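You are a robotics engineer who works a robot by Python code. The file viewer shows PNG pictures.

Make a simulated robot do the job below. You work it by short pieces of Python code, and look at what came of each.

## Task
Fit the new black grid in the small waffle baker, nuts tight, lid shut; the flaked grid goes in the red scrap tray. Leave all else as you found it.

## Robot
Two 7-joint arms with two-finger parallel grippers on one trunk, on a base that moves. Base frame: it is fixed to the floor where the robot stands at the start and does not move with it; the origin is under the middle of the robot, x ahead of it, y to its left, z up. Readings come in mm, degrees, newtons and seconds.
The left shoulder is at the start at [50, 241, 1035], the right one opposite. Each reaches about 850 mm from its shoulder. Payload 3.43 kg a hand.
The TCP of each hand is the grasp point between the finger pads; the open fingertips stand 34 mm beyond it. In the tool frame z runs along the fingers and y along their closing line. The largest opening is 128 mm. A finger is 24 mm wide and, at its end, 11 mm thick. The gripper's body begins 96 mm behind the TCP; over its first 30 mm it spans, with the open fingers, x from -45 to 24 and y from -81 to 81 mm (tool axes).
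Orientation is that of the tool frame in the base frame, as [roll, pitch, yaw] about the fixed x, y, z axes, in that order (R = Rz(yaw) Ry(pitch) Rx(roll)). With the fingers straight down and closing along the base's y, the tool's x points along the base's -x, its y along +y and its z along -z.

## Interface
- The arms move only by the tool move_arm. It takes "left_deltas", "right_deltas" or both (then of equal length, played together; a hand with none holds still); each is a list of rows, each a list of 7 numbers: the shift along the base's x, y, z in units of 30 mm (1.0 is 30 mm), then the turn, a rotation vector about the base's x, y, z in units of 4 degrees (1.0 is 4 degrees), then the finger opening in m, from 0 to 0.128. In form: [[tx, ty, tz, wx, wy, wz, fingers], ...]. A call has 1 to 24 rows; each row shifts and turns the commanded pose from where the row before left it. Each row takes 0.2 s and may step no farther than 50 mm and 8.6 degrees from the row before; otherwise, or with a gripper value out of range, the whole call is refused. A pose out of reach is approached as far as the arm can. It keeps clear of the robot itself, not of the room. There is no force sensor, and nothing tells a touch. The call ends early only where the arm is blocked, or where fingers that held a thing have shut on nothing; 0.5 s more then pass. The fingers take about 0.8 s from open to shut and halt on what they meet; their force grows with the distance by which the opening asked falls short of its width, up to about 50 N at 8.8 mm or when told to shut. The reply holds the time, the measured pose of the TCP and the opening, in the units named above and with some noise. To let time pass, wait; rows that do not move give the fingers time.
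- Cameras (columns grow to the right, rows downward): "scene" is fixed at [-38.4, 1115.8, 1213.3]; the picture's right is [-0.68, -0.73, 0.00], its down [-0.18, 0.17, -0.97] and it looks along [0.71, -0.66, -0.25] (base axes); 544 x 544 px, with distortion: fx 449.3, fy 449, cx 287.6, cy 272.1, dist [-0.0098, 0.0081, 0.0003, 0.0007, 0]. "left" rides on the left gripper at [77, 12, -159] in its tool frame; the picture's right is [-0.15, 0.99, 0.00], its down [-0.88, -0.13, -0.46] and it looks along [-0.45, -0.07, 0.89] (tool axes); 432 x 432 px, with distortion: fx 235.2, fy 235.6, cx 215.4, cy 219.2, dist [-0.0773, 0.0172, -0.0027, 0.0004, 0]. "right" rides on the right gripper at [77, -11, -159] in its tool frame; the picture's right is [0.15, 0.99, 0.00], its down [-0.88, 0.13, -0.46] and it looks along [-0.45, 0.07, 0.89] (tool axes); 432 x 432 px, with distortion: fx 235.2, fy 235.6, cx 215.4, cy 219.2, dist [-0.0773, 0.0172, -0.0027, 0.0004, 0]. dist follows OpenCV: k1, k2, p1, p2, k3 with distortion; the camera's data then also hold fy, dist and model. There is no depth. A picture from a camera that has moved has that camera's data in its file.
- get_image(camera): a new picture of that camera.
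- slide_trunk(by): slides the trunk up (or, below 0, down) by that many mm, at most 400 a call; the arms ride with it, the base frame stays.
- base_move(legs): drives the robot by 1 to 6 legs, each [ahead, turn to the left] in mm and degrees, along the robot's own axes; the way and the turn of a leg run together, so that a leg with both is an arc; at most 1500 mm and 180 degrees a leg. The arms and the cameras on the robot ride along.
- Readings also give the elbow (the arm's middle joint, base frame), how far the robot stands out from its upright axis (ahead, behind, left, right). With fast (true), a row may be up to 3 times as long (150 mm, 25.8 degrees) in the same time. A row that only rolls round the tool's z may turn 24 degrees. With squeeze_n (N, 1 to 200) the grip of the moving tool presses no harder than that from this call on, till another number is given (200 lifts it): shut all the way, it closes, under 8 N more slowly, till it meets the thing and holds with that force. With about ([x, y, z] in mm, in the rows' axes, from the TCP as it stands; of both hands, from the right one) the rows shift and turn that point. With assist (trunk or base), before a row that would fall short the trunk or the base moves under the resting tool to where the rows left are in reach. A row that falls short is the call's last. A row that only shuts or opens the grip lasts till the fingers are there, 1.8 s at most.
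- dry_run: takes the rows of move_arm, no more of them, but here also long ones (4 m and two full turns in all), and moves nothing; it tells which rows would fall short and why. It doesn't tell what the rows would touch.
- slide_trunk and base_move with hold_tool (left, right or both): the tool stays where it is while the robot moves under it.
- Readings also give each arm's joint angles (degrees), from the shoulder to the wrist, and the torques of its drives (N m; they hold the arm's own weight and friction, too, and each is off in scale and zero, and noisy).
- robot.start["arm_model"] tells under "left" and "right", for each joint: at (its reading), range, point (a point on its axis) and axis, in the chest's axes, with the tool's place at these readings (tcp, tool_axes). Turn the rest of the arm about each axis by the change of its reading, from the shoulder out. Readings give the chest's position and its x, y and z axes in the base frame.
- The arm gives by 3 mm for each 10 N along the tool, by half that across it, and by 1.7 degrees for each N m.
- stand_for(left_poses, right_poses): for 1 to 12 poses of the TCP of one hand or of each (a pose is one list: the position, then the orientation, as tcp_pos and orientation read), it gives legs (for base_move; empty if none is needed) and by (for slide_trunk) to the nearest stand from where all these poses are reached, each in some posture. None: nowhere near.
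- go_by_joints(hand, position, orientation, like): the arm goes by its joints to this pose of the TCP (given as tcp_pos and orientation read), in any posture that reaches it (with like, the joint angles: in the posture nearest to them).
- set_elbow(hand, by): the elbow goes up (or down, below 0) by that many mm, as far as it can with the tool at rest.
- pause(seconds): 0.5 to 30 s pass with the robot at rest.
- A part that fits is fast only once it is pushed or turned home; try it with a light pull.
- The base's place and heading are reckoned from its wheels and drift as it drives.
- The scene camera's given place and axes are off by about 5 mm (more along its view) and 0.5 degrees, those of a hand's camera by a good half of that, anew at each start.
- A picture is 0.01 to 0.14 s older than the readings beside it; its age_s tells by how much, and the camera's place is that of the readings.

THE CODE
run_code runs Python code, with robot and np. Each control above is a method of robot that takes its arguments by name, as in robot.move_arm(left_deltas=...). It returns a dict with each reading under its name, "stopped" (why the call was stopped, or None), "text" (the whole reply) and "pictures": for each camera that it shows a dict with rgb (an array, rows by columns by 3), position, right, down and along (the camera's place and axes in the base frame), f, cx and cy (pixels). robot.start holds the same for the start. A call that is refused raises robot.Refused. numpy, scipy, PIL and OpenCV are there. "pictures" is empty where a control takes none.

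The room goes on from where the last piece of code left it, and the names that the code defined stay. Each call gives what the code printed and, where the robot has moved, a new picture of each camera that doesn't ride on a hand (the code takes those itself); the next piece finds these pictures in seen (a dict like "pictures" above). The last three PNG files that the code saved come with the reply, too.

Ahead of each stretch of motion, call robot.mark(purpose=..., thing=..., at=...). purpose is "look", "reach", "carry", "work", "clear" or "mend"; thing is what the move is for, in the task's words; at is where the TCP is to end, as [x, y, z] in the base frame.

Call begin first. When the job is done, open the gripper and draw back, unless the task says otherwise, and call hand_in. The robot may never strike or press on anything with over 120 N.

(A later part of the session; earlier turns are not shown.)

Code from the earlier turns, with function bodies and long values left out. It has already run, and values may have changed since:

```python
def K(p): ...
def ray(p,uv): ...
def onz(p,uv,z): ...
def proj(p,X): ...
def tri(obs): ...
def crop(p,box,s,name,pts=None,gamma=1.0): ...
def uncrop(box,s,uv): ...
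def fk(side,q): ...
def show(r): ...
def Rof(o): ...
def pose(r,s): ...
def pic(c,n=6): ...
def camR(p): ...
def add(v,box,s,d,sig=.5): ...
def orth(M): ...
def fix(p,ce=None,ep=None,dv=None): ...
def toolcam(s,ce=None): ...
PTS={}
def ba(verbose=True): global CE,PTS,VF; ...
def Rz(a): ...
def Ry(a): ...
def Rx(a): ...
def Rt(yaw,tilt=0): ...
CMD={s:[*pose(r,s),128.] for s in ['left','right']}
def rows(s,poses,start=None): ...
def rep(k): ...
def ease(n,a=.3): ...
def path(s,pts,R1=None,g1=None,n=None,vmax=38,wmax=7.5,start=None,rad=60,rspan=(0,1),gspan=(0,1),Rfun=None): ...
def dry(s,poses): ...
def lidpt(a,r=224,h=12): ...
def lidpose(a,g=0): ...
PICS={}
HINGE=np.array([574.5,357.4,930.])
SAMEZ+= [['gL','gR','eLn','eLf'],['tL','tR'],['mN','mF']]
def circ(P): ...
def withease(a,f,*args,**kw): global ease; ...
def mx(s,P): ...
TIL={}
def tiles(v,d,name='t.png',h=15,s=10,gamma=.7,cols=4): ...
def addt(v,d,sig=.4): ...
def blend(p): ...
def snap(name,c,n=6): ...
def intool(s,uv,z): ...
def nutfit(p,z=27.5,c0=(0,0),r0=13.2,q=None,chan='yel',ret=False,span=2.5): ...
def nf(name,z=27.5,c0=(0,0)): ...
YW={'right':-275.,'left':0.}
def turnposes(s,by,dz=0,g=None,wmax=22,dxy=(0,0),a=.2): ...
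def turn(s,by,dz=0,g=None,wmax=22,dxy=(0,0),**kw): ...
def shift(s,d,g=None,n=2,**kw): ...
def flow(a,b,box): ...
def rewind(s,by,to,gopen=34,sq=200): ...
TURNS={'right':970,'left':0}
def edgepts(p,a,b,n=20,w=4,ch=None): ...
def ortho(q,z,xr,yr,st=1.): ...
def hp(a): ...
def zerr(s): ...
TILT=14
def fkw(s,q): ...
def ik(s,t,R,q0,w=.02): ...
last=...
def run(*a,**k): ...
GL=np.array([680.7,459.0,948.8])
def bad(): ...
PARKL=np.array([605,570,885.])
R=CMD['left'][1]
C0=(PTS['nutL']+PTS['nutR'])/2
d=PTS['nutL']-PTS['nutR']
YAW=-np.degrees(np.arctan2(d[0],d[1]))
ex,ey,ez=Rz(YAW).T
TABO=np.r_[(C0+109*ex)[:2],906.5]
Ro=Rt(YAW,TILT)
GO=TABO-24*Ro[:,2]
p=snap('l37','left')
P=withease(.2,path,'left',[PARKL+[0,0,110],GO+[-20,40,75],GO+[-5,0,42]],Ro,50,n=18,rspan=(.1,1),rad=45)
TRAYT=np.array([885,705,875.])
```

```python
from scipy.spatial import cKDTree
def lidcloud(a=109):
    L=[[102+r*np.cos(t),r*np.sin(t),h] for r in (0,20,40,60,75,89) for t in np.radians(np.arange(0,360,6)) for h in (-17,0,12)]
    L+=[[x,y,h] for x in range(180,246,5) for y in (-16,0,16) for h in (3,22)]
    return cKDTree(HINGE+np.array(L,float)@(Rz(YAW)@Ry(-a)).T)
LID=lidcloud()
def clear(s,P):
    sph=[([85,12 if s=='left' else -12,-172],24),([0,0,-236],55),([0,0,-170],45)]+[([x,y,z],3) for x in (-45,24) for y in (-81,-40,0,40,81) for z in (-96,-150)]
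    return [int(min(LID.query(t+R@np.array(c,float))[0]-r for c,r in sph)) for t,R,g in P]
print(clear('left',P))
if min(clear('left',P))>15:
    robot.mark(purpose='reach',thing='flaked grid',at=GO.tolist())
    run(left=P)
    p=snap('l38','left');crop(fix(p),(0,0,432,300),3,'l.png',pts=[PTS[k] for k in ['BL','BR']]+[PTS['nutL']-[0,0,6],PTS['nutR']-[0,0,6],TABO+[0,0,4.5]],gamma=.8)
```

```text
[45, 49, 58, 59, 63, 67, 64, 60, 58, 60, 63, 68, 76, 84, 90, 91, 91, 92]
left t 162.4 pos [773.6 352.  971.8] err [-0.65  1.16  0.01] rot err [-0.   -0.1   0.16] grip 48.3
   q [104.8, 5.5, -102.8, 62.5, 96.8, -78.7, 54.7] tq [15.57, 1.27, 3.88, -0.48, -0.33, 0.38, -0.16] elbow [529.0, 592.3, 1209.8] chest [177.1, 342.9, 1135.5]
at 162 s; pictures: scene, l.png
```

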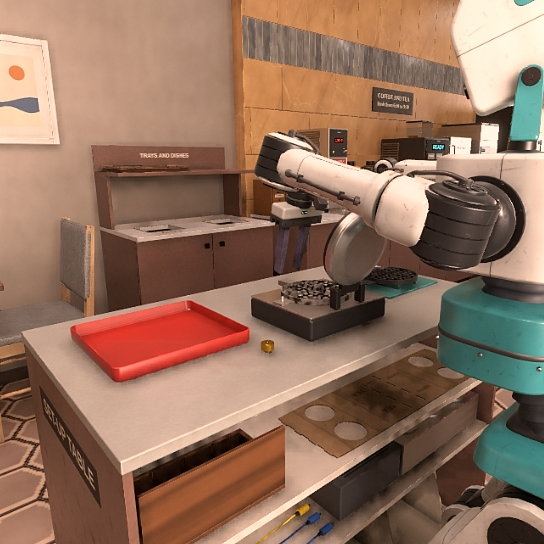

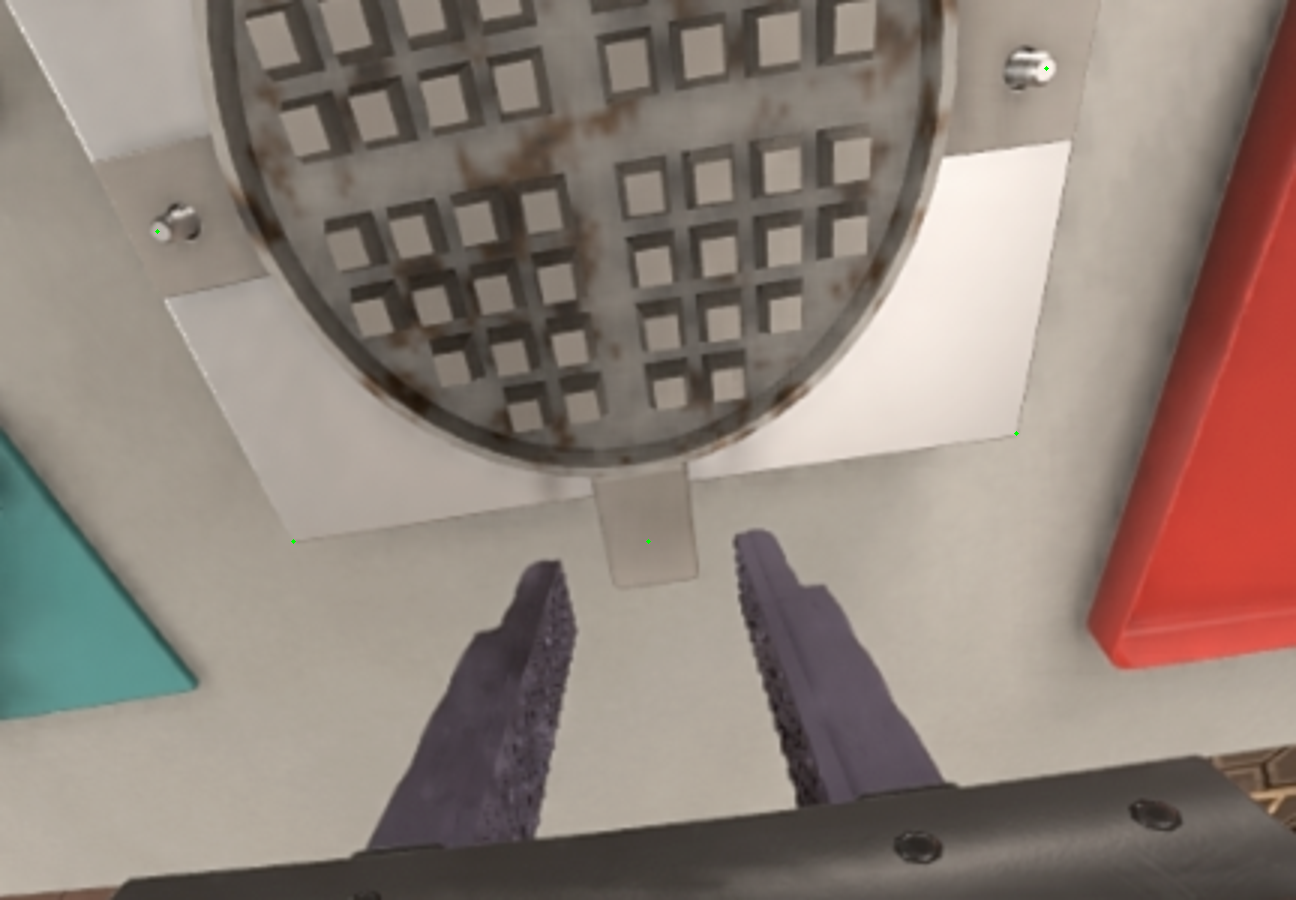

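```python
tiles('l38',{k:np.array(v)/3 for k,v in dict(sL=(1032,68),sR=(175,225),BL=(1017,435),BR=(295,542),otL=(697,578),otR=(616,587),oL=(1071,141),oR=(165,298)).items()},'t1.png',gamma=1.2)
tiles('l33',{k:np.array(v)/3 for k,v in dict(otR=(157,42),otL=(180,186),BL=(350,587),FL=(979,649)).items()},'t2.png',gamma=1.2)
tiles('r27',{k:np.array(v)/3 for k,v in dict(gL=(1061,270),gR=(336,141),tL=(683,593),tR=(607,585),eLn=(1138,223),eLf=(1084,336),eRn=(271,63),eRf=(288,199)).items()},'t3.png')
```

```text
at 162 s; pictures: t1.png, t2.png, t3.png
```

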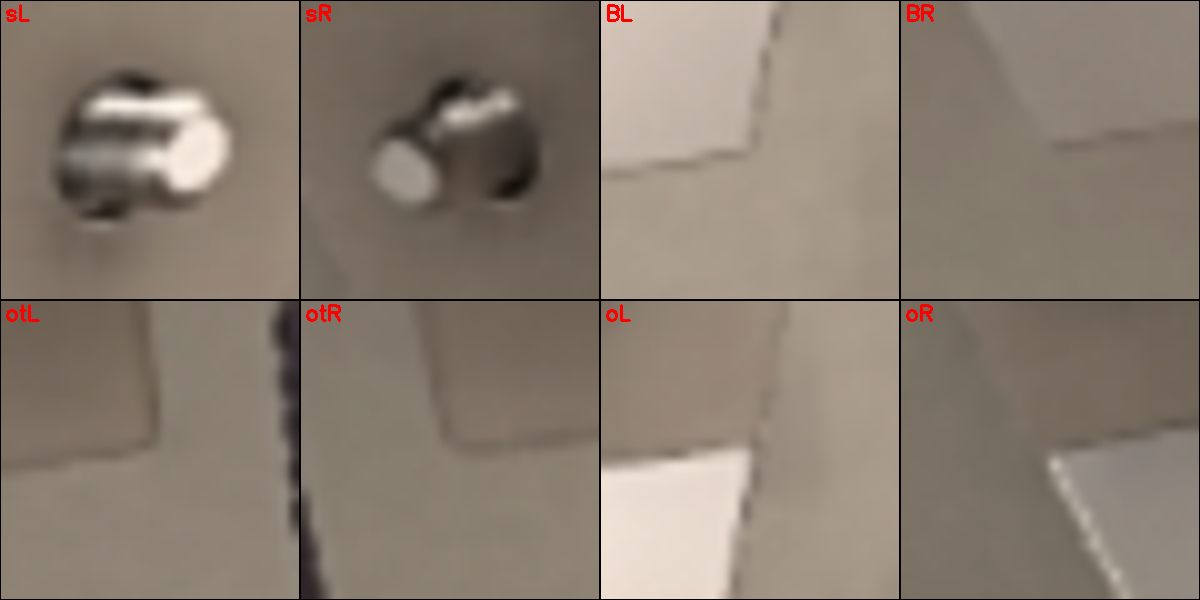

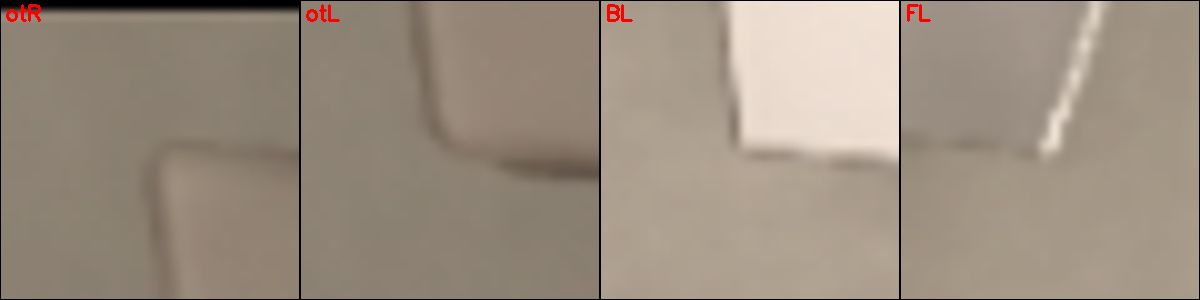

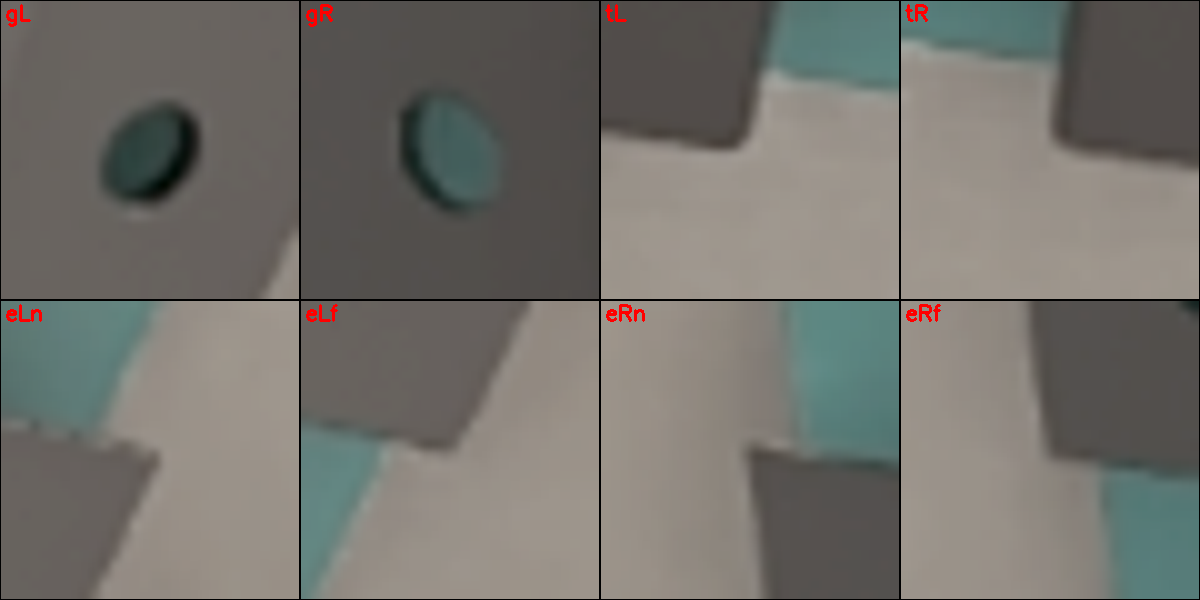

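```python
addt('l38',dict(BL=(752,152),BR=(1047,150),otL=(160,448),otR=(444,456),oL=(752,446),oR=(1046,455)))
addt('l33',dict(otR=(146,144),otL=(436,156),BL=(738,150),FL=(1052,158)))
addt('r27',dict(gL=(151,154),gR=(452,151),tL=(746,152),tR=(1050,150),eLn=(161,455),eLf=(456,452),eRn=(746,447),eRf=(1048,458)))
SAMEZ+=[['otL','otR'],['oL','oR'],['gL','eRn','eRf']]
ba()
for k,uv in dict(sL=(197,153),sR=(406,171)).items():
    u0,v0,s=TIL['l38'][k];print(k,[onz(VF['l38'],uncrop((u0,v0),s,uv),z) for z in (912,914,916)])
for v,uvs in [('r7',[(910,572),(1250,640),(1083,846)]),('l28',[(637,333),(1190,258)]),('l33',[(57,735),(675,775)])]:
    print(v,[onz(fix(PICS[v]),uncrop((0,0),3,uv),866) for uv in uvs])
```

```text
{'left': array([-1.31,  0.95,  1.45, -0.62, -0.23,  0.11]), 'right': array([-0.42, -1.23, -0.43,  0.13, -0.05,  0.  ]), 'scene': array([ 7.3 , -4.09,  1.4 ,  0.08, -0.46,  0.25])} [0.17 0.56 0.09] [-0.42  0.78 -0.21] rms 0.5862038870859853
BL [778.8 473.9 896.4] [0.4 0.4 0.8] [('pr3', 0.3), ('pr2', 0.4), ('S', 0.1), ('r4', 0.5), ('r6', 0.6), ('l28', 0.4), ('l30', 0.5), ('l38', 0.1), ('l33', 0.3)]
BR [768.4 228.5 896.5] [0.4 0.4 0.8] [('pr3', 0.6), ('pr2', 0.1), ('r4', 0.8), ('r6', 0.3), ('r11', 0.9), ('r12', 0.2), ('l38', 0.1)]
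FL [568.  483.1 896.3] [0.4 0.4 0.8] [('pr3', 0.3), ('pr2', 0.2), ('pl2', 0.5), ('pl3', 0.5), ('S', 0.9), ('r9', 1.0), ('r11', 0.4), ('l28', 0.3), ('l30', 0.5), ('l33', 0.1)]
FR [558.1 238.6 896.5] [0.5 0.5 0.8] [('pr3', 0.5), ('pr2', 0.3), ('S', 0.2), ('r9', 0.2), ('r11', 0.6), ('r12', 0.7)]
HL [817.4 364.4 951.2] [1.3 0.5 1.5] [('pr3', 0.3), ('pr2', 0.6), ('S', 0.7), ('r4', 0.4)]
HR [817.5 335.  951.2] [1.3 0.6 1.5] [('pr3', 0.4), ('S', 0.4), ('r4', 0.2)]
eLf [744.6  97.5 865. ] [0.4 0.4 0.9] [('r9', 0.2), ('r6', 0.1), ('pr2', 0.3), ('r11', 0.3), ('r12', 0.5), ('r27', 0.2)]
eLn [713.2  98.  865. ] [0.4 0.4 0.9] [('r9', 0.6), ('r6', 0.4), ('pr2', 0.5), ('r11', 0.5), ('r12', 0.5), ('r27', 0.2)]
eRf [ 741.5 -143.   865.2] [0.7 0.8 1. ] [('r27', 0.0)]
eRn [ 709.6 -142.5  865.2] [0.6 0.8 1. ] [('r27', 0.0)]
gL [728.8  81.7 865.2] [0.5 0.5 0.9] [('r9', 0.5), ('r6', 0.4), ('pr2', 0.2), ('r11', 0.2), ('r27', 0.2)]
gR [ 725.5 -126.6  865.1] [0.6 0.8 0.9] [('r9', 0.2), ('r11', 0.0), ('r27', 0.0)]
hL [755.8 365.7 951.2] [0.9 0.5 1.5] [('pr3', 0.8), ('S', 0.5), ('r4', 0.3)]
hR [755.6 337.1 951.2] [0.9 0.5 1.5] [('pr3', 0.9), ('S', 0.3), ('r4', 0.3)]
mF [864.2 100.  844.2] [1.3 1.2 1.9] [('r9', 0.2), ('r6', 0.1), ('pr2', 0.1), ('r11', 0.3)]
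mN [634.9 104.4 844.1] [0.6 1.2 1.9] [('r9', 0.2), ('r6', 0.2), ('pr2', 0.1), ('r11', 0.3)]
nutL [680.7 459.1 921.3] [0.3 0.4 0.9] [('pr3', 0.3), ('pr2', 0.3), ('pl2', 1.0), ('S', 0.5), ('r4', 0.5), ('r11', 0.6), ('l28', 0.6), ('l30', 0.7)]
nutR [672.  251.4 921.3] [0.4 0.4 0.9] [('pr3', 0.4), ('pr2', 0.2), ('r11', 0.3), ('r12', 0.3)]
oL [697.3 474.5 901.2] [0.5 0.7 1. ] [('l38', 0.0)]
oR [687.  235.2 901.2] [0.4 0.4 1. ] [('r11', 0.1), ('r12', 0.0), ('l38', 0.0)]
otL [805.1 364.5 907.6] [3.1 0.4 4.7] [('l38', 0.2), ('l33', 0.1)]
otR [803.7 335.  907.6] [3.1 1.  4.7] [('l38', 0.2), ('l33', 0.1)]
pL [566.  405.1 941.2] [0.7 0.7 1.4] [('pr3', 0.4), ('pr2', 0.4), ('pl3', 0.1), ('S', 0.5)]
pR [563.4 326.4 941.2] [0.8 0.8 1.4] [('pr3', 0.3), ('pr2', 0.3), ('S', 0.1)]
tL [854.6 -10.  873.5] [0.9 0.6 1.3] [('r9', 0.4), ('r6', 0.1), ('S', 0.3), ('r27', 0.2)]
tLb [853.3  -8.6 865.3] [2.6 2.9 3.1] [('r9', 0.0), ('r6', 0.0), ('S', 0.2)]
tR [855.2 -39.1 873.4] [1.  0.7 1.3] [('r9', 0.5), ('r6', 0.3), ('S', 0.1), ('r27', 0.2)]
sL [array([680.9, 460.6, 912. ]), array([680.7, 459.6, 914. ]), array([680.5, 458.7, 916. ])]
sR [array([671.8, 250.6, 912. ]), array([671.7, 251.8, 914. ]), array([671.6, 253. , 916. ])]
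r7 [array([653. , 557.2, 866. ]), array([677.5, 849.6, 866. ]), array([940.2, 842.1, 866. ])]
l28 [array([664.4, 566.1, 866. ]), array([932.2, 552.5, 866. ])]
l33 [array([933.9, 564. , 866. ]), array([664.6, 564.1, 866. ])]
at 162 s; pictures: none, as the robot has not moved
```

```python
C0=(PTS['nutL']+PTS['nutR'])/2
TABO=np.r_[(C0+110*ex)[:2],905.3];GO=TABO-23*Ro[:,2]+[0.3,-.6,0]
P=path('left',[GO],g1=40,n=4)
run(left=P+[P[-1],(GO,Ro,0)],squeeze_n=200)
p=snap('l39','left');crop(fix(p),(0,0,432,300),3,'l0.png',gamma=.8)
if 25<last['left_grip_width']<32:
    robot.mark(purpose='carry',thing='flaked grid',at=[885,700,876])
    shift('left',[0,0,28],n=6)
    p=snap('l40','left');crop(fix(p),(0,0,432,300),3,'l.png',gamma=.8,pts=[PTS[k] for k in ['BL','BR']])
    p=snap('s40','scene');crop(fix(p),(240,240,390,345),9,'s.png',gamma=.8)
```

```text
left t 164.0 pos [780.7 350.4 928.2] err [-0.27  0.22  0.58] rot err [ 0.1  -0.    0.18] grip 29.6
   q [100.9, 4.5, -105.4, 61.2, 95.0, -74.5, 54.8] tq [15.45, 1.48, 3.89, -0.31, -0.24, 0.28, -0.18] elbow [533.2, 586.8, 1186.9] chest [177.3, 342.8, 1135.7]
left t 166.2 pos [781.5 349.8 956.9] err [ 0.53 -0.38  1.28] rot err [0.1  0.1  0.08] grip 29.6
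   q [103.0, 4.3, -103.4, 59.9, 96.2, -77.7, 53.4] tq [16.79, 1.73, 4.43, -0.73, -0.14, 0.24, -0.16] elbow [531.9, 581.1, 1199.8] chest [177.4, 342.8, 1135.8]
at 166 s; pictures: scene, l0.png, l.png, s.png
```

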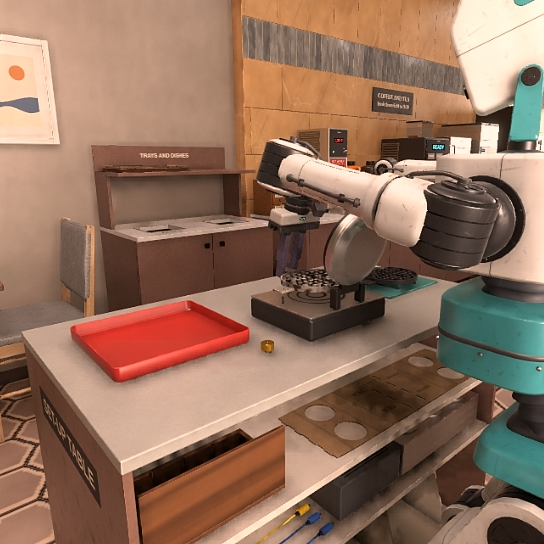

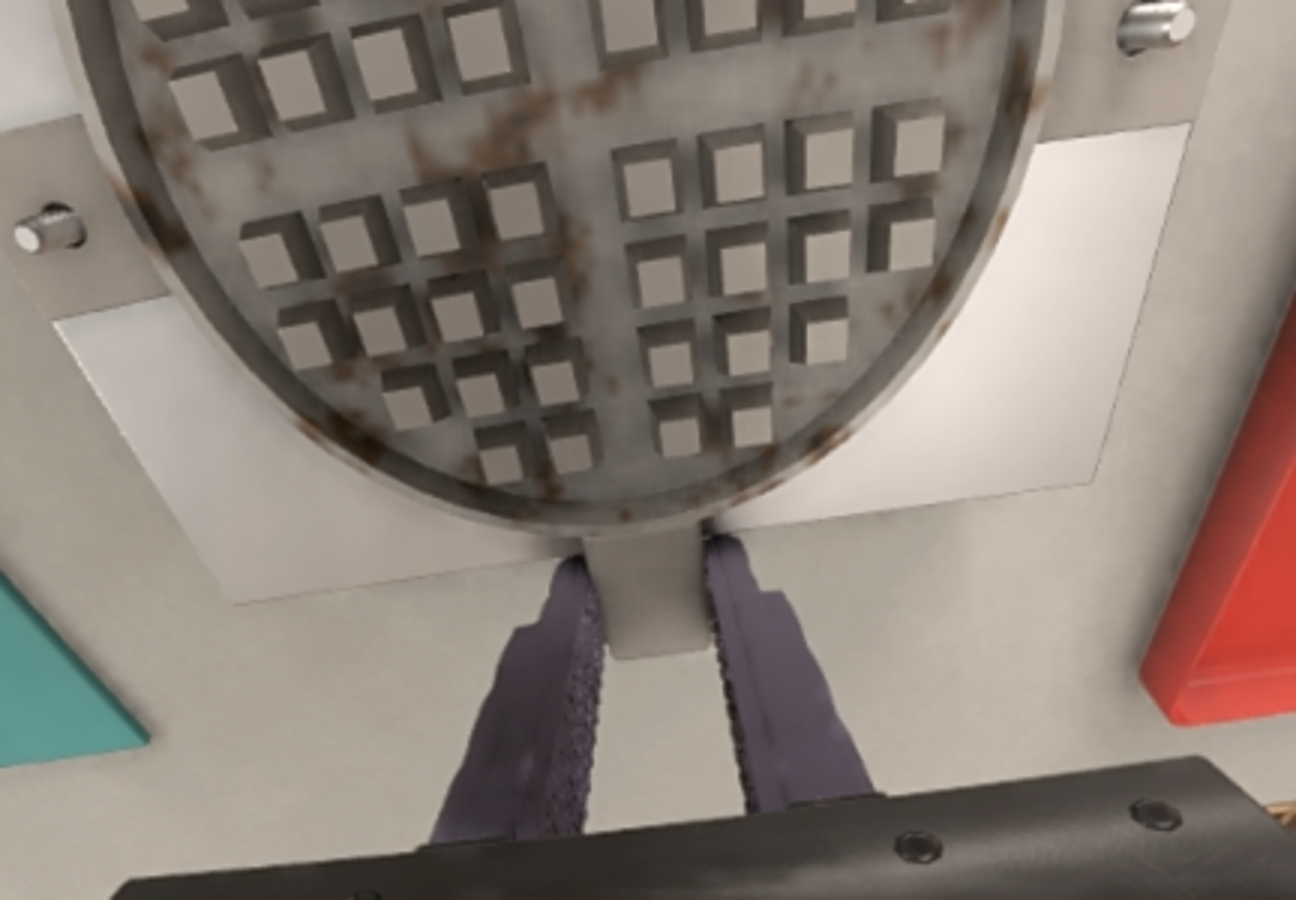

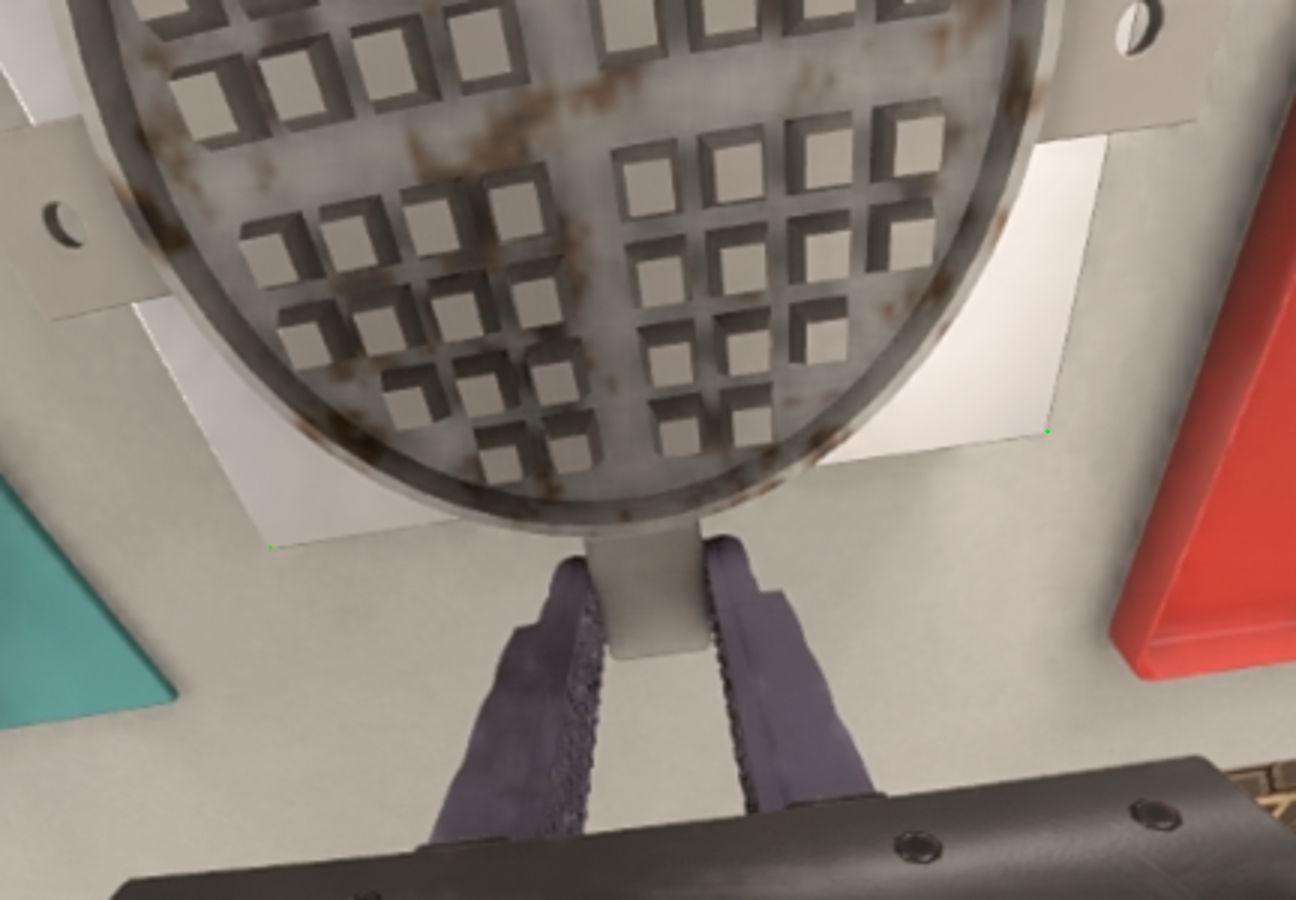

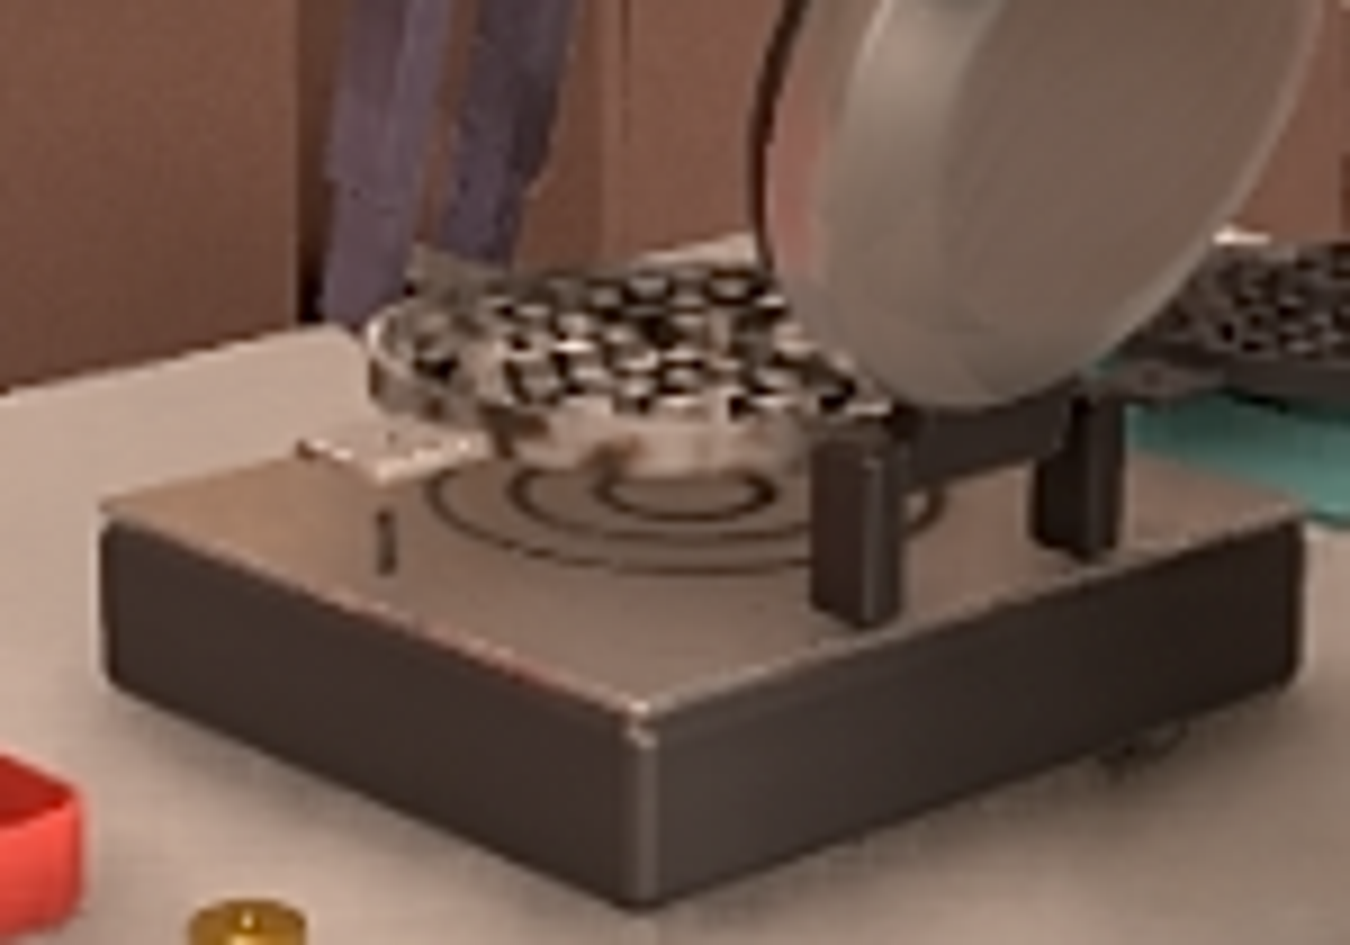

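```python
Rtr=Rt(-2.0,TILT+1.8)
TR=np.array([880,700,879.5])
t=CMD['left'][0]
P=path('left',[t+[45,0,22],[860,600,985],TR+[0,0,95],TR+[0,0,32]],Rtr,n=20,rad=50,rspan=(.5,1))
print(mx('left',P),clear('left',P))
run(left=P)
p=snap('l41','left');crop(fix(p),(0,0,432,300),3,'l.png',gamma=.8,pts=[[933,556,866],[940,842,866]])
p=snap('s41','scene');crop(fix(p),(50,240,290,400),5,'s.png',gamma=.8)
```

```text
(20, np.float64(30.234584305611), np.float64(0.2531282336943519)) [94, 101, 116, 134, 144, 148, 153, 162, 175, 191, 210, 230, 252, 276, 298, 308, 305, 303, 302, 301]
left t 171.2 pos [880.6 699.9 913.4] err [ 0.6 -0.1  1.9] rot err [-0.09  0.2   0.17] grip 29.6
   q [92.2, 26.8, -98.6, 30.3, 97.1, -72.2, 2.1] tq [18.14, 0.41, 2.74, 0.36, -0.07, 0.37, -0.19] elbow [516.0, 703.4, 1147.7] chest [176.7, 343.8, 1140.9]
at 171 s; pictures: scene, l.png, s.png
```

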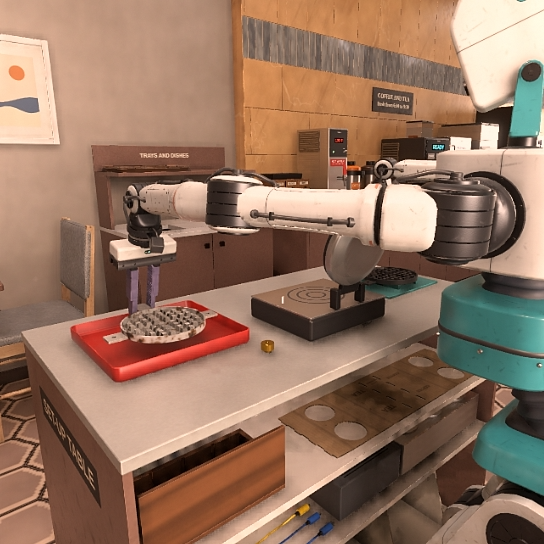

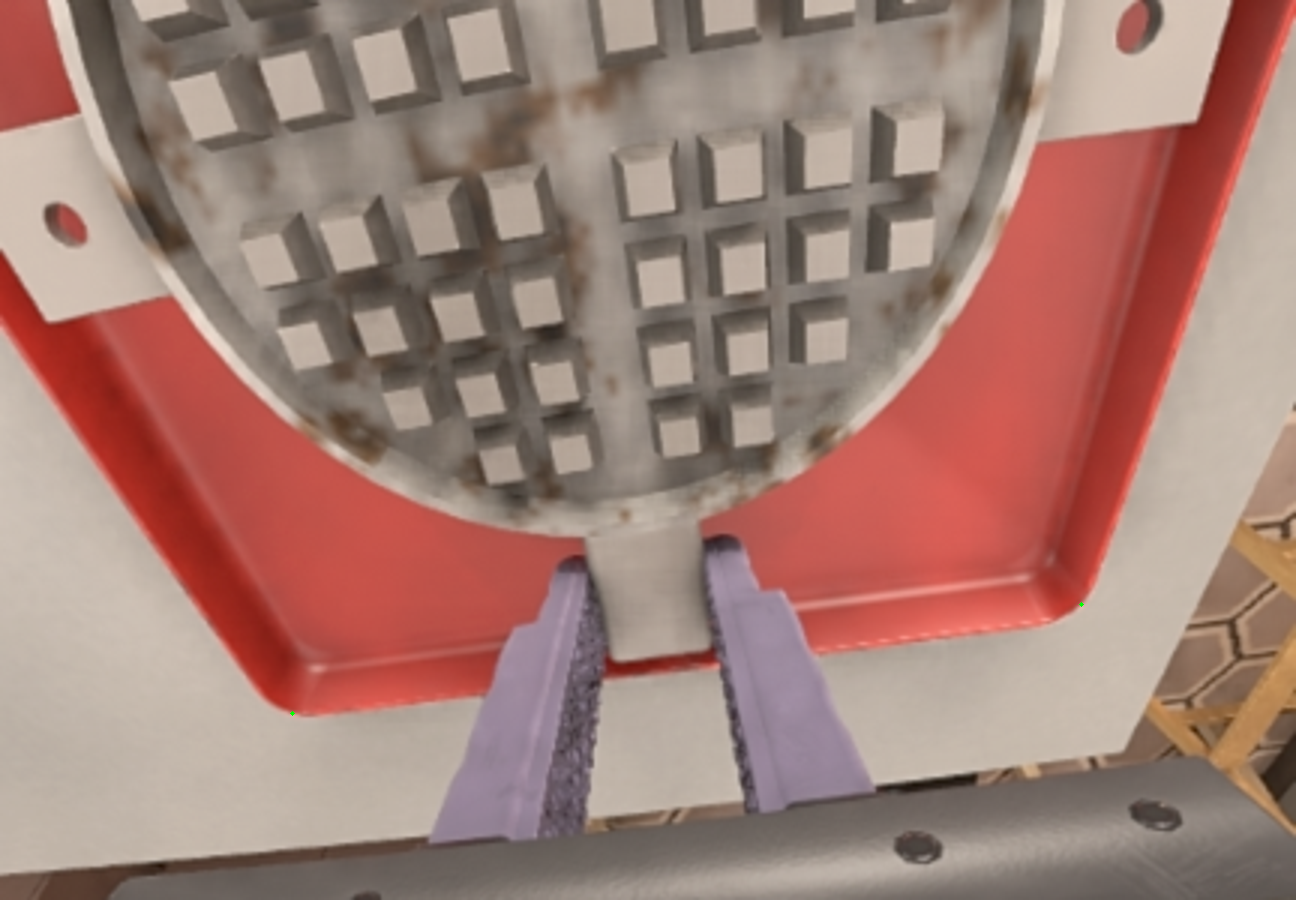

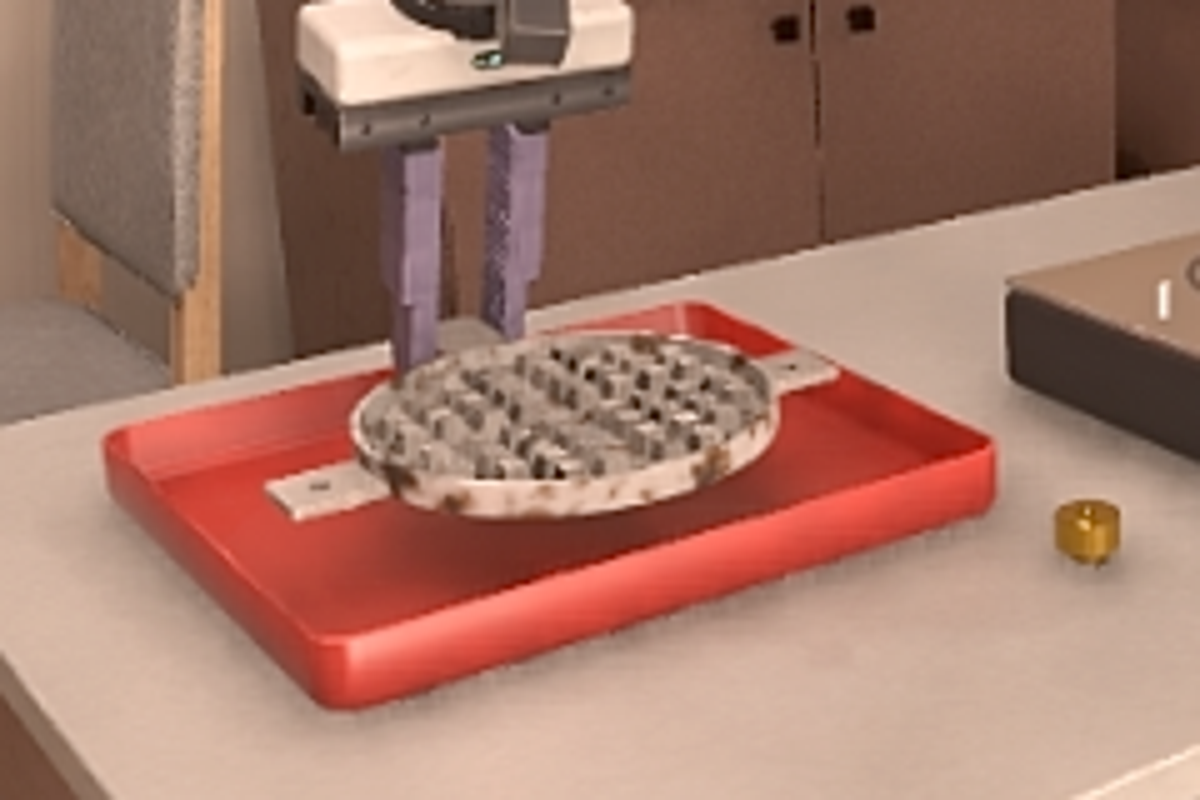

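```python
shift('left',[0,0,-33.5],n=6)
t,R,_=CMD['left']
robot.mark(purpose='clear',thing='flaked grid',at=[720,690,1010])
run(left=[(t,R,0),(t,R,0),(t,R,46)],squeeze_n=1.5)
p=snap('l42','left');crop(fix(p),(0,0,432,300),3,'l.png',gamma=.8)
P=path('left',[t+[-10,0,90],[720,690,1010]],Rt(50),46,n=12,rspan=(.15,1),rad=40);print(mx('left',P))
run(left=P,squeeze_n=200);YW['left']=50
p=snap('l43','left');crop(fix(p),(0,0,432,300),3,'l2.png',gamma=.8,pts=[PTS[k] for k in ['BL','FL']])
p=snap('s43','scene');crop(fix(p),(50,240,390,400),4,'s.png',gamma=.8)
```

```text
left t 172.8 pos [879.5 700.6 880.6] err [-0.5  0.6  2.6] rot err [-0.09  0.1   0.17] grip 29.6
   q [88.8, 27.1, -97.8, 30.7, 96.1, -69.1, 2.3] tq [16.32, 0.36, 2.65, 0.13, -0.06, 0.08, -0.25] elbow [514.2, 705.1, 1130.7] chest [176.5, 343.7, 1140.9]
left t 173.6 pos [878.3 699.2 880.5] err [-1.7 -0.8  2.5] rot err [-0.01 -0.3   0.2 ] grip 45.5
   q [88.9, 27.9, -97.9, 32.6, 95.7, -68.7, 3.3] tq [15.04, 0.88, 2.37, 0.68, -0.08, 0.08, -0.21] elbow [516.8, 706.4, 1133.3] chest [176.4, 342.8, 1141.4]
(12, np.float64(26.98786766510856), np.float64(7.239159606021464))
left t 177.2 pos [ 720.4  690.  1010.7] err [0.4 0.  0.7] rot err [-0.22  0.05 -0.1 ] grip 45.5
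   q [109.2, 48.2, -101.5, 73.2, 101.5, -96.4, 74.9] tq [12.49, -2.18, 4.21, 0.39, 0.04, 0.12, -0.13] elbow [442.7, 800.5, 1209.6] chest [176.7, 342.7, 1141.2]
at 177 s; pictures: scene, l.png, l2.png, s.png
```

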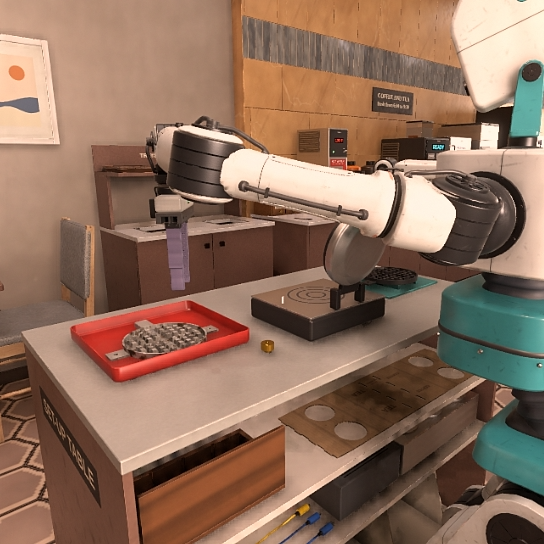

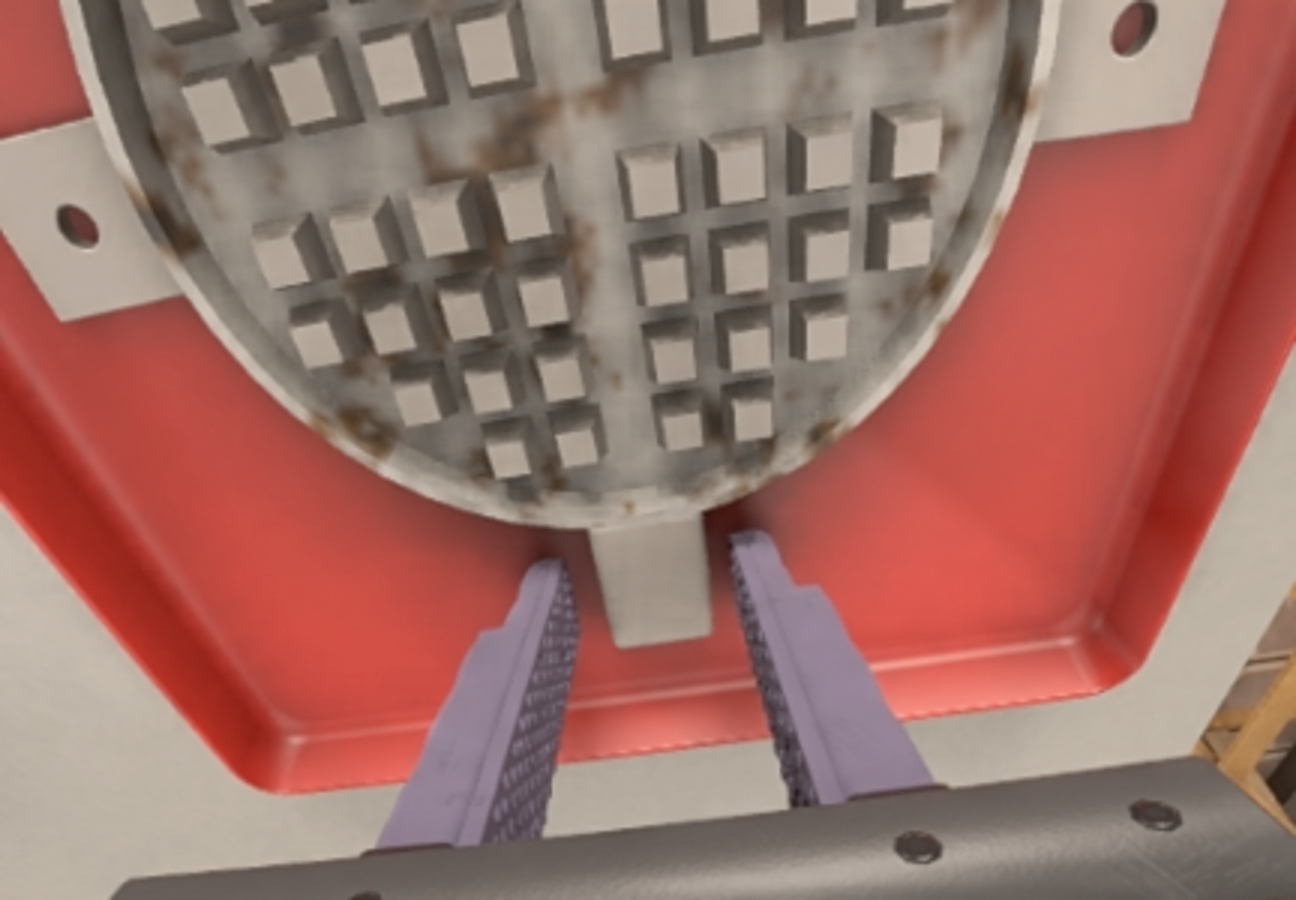

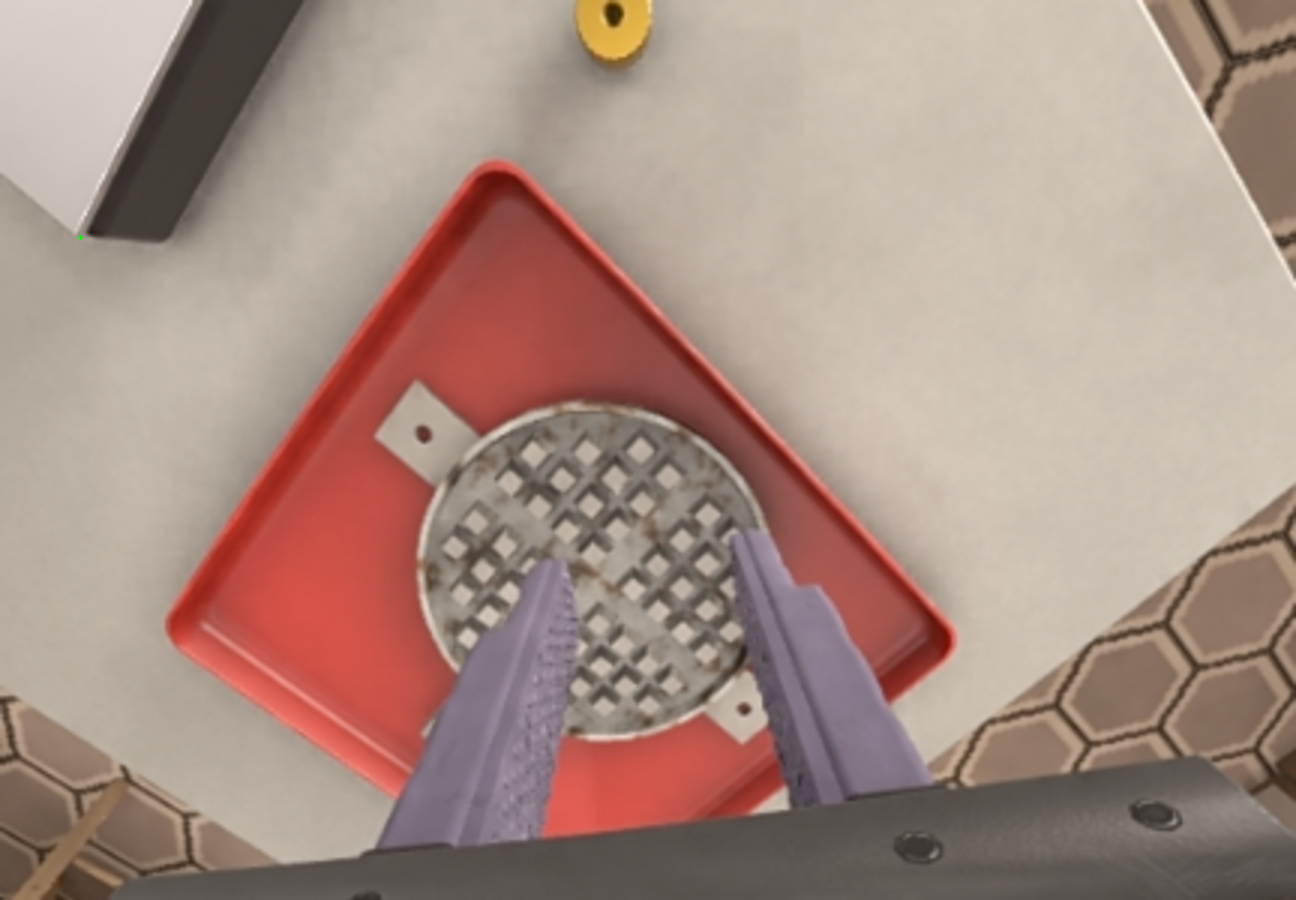

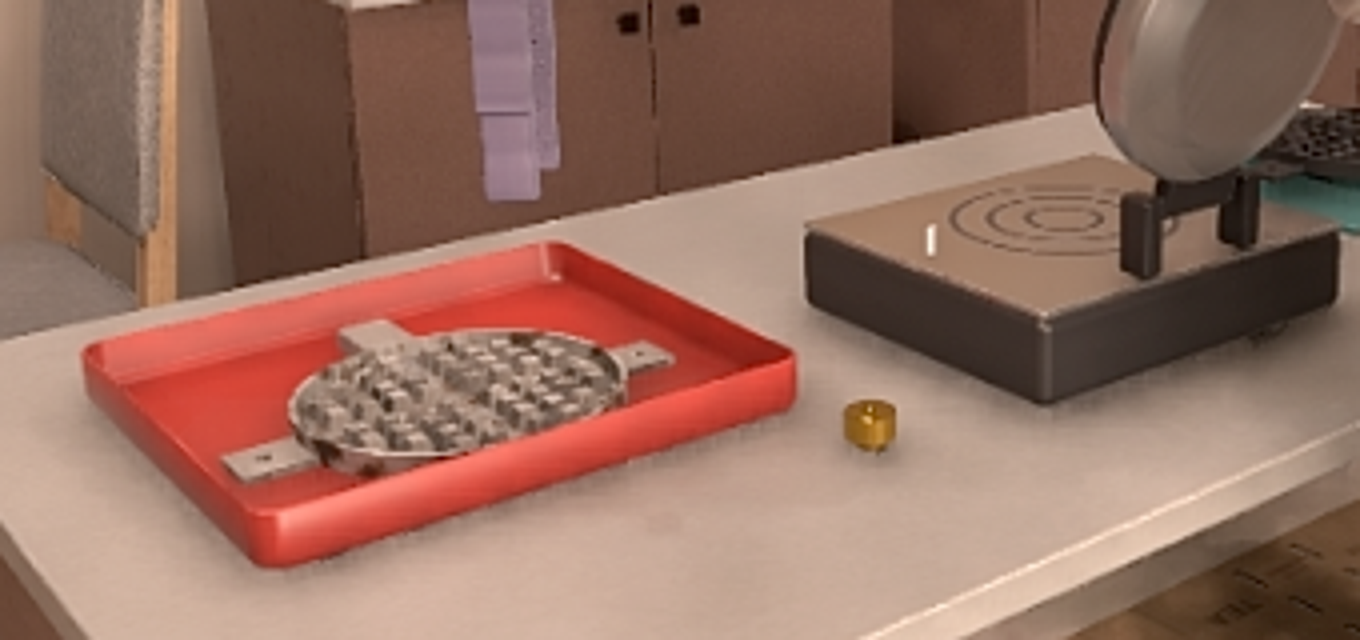

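```python
rep('right')
G0=(PTS['gL']+PTS['gR'])/2;d=PTS['gL']-PTS['gR'];GY=-np.degrees(np.arctan2(d[0],d[1]));Rg=Rt(GY,TILT)
GN=G0+Rz(GY)@np.array([110,0,4.1])-23*Rg[:,2]+[0,-.4,0];print(G0,GY,GN)
p=snap('r44','right');print(flow('r27','r44',(190,150,240,205)),flow('r27','r44',(330,60,390,120)),flow('r27','r44',(80,15,135,75)))
robot.mark(purpose='reach',thing='new black grid',at=GN.tolist())
P=path('right',[GN+[0,0,35],GN],Rg,g1=40,n=6)
run(right=P,squeeze_n=200)
p=snap('r45','right');crop(fix(p),(0,0,432,300),3,'r.png',pts=[PTS[k] for k in ['gL','gR','tL','tR']],gamma=.7)
```

```text
right t 177.2 pos [815.4 -24.8 959.5] err [0.24 0.62 0.09] rot err [-0.29 -0.2   0.13] grip 52.7
   q [98.6, 41.4, -97.1, 59.1, -88.2, 78.7, -162.1] tq [15.76, -0.83, 5.46, -0.71, -0.04, -0.05, -0.03] elbow [465.6, -92.0, 1175.4] chest [176.7, 342.7, 1141.2]
[727.1 -22.5 865.1] -0.8986729548494453 [831.5 -24.5 891.5]
([0.14000000059604645, 0.0], 0.998) ([0.14000000059604645, 0.07000000029802322], 0.995) ([0.23000000417232513, -0.12999999523162842], 0.994)
right t 178.7 pos [831.7 -25.7 891.4] err [ 0.16 -1.2  -0.13] rot err [ 0.   0.2 -0.1] grip 40.8
   q [91.2, 37.6, -97.4, 52.2, -88.8, 71.9, -164.6] tq [16.46, 0.26, 4.79, -0.36, -0.09, -0.06, 0.11] elbow [480.8, -72.5, 1143.9] chest [176.7, 342.7, 1141.2]
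at 179 s; pictures: scene, r.png
```

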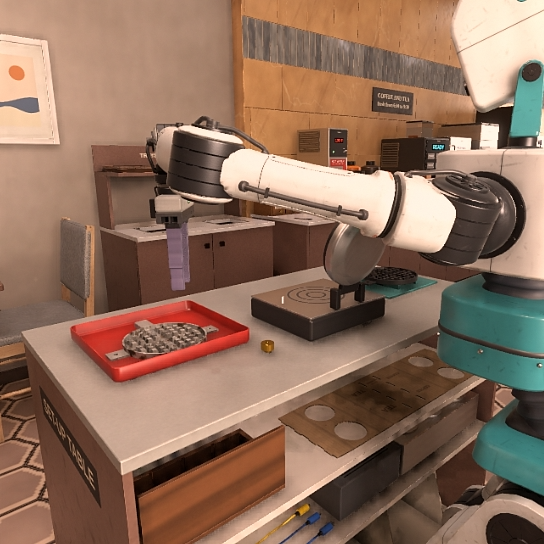

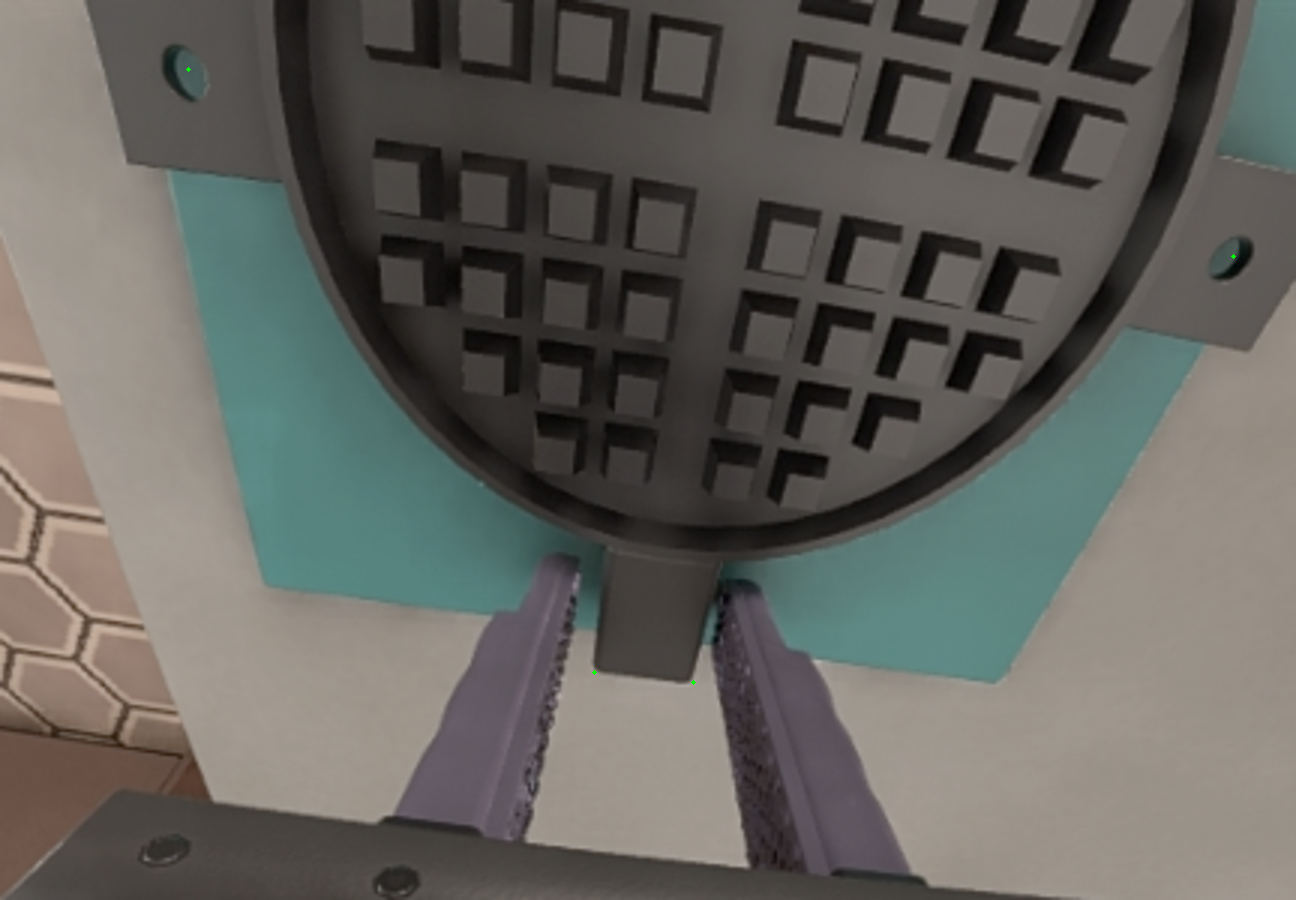

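```python
GN2=GN+[0,1,0]
run(right=[(GN2,Rg,36),(GN2,Rg,0)])
p=snap('r46','right')
tiles('r46',{k:np.array(v)/3 for k,v in dict(gL=(1231,258),gR=(186,72),eLf=(1248,352),eRf=(127,162)).items()},'t0.png')
Rb_=Rt(YAW,TILT)
SEAT=np.r_[C0[:2],901.2]+Rz(YAW)@np.array([110,0,4.1])-23*Rb_[:,2];print(SEAT)
P=path('right',[GN2+[0,0,100],[SEAT[0]+22,SEAT[1]-40,985],SEAT+[0,0,23]],Rb_,n=20,rad=45,rspan=(.15,.9))
print(mx('right',P),min(clear('right',P)))
if 25<last['right_grip_width']<32 and 'every row' in robot.dry_run(right_deltas=rows('right',P))['text']:
    robot.mark(purpose='carry',thing='new black grid',at=SEAT.tolist())
    run(right=P)
    p=snap('r47','right');crop(fix(p),(0,0,432,300),3,'r.png',pts=[PTS[k] for k in ['BL','BR']]+[PTS[k]+[0,0,3] for k in ['nutL','nutR']],gamma=.7)
    p=snap('s47','scene');crop(fix(p),(240,240,390,345),9,'s.png',gamma=.8)
```

```text
right t 179.9 pos [830.6 -23.1 891.8] err [-0.94  0.4   0.27] rot err [-0.09  0.2  -0.13] grip 29.7
   q [91.2, 37.6, -97.4, 52.4, -88.9, 72.0, -164.4] tq [16.24, 0.26, 5.07, -0.71, 0.0, -0.14, 0.03] elbow [480.8, -72.5, 1143.9] chest [176.7, 342.7, 1141.2]
[780.7 350.8 927.6]
(20, np.float64(32.175150139991295), np.float64(0.1417431937260665)) 91
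right t 184.9 pos [781.5 348.5 949.6] err [ 0.83 -2.28 -1.02] rot err [ 0.39 -0.02 -0.14] grip 29.7
   q [98.4, -0.4, -97.7, 55.0, -90.5, 80.6, -122.2] tq [18.34, 1.52, 5.96, -1.84, 0.04, 0.09, -0.07] elbow [530.0, 118.8, 1180.1] chest [177.8, 342.7, 1141.2]
at 185 s; pictures: scene, t0.png, r.png, s.png
```

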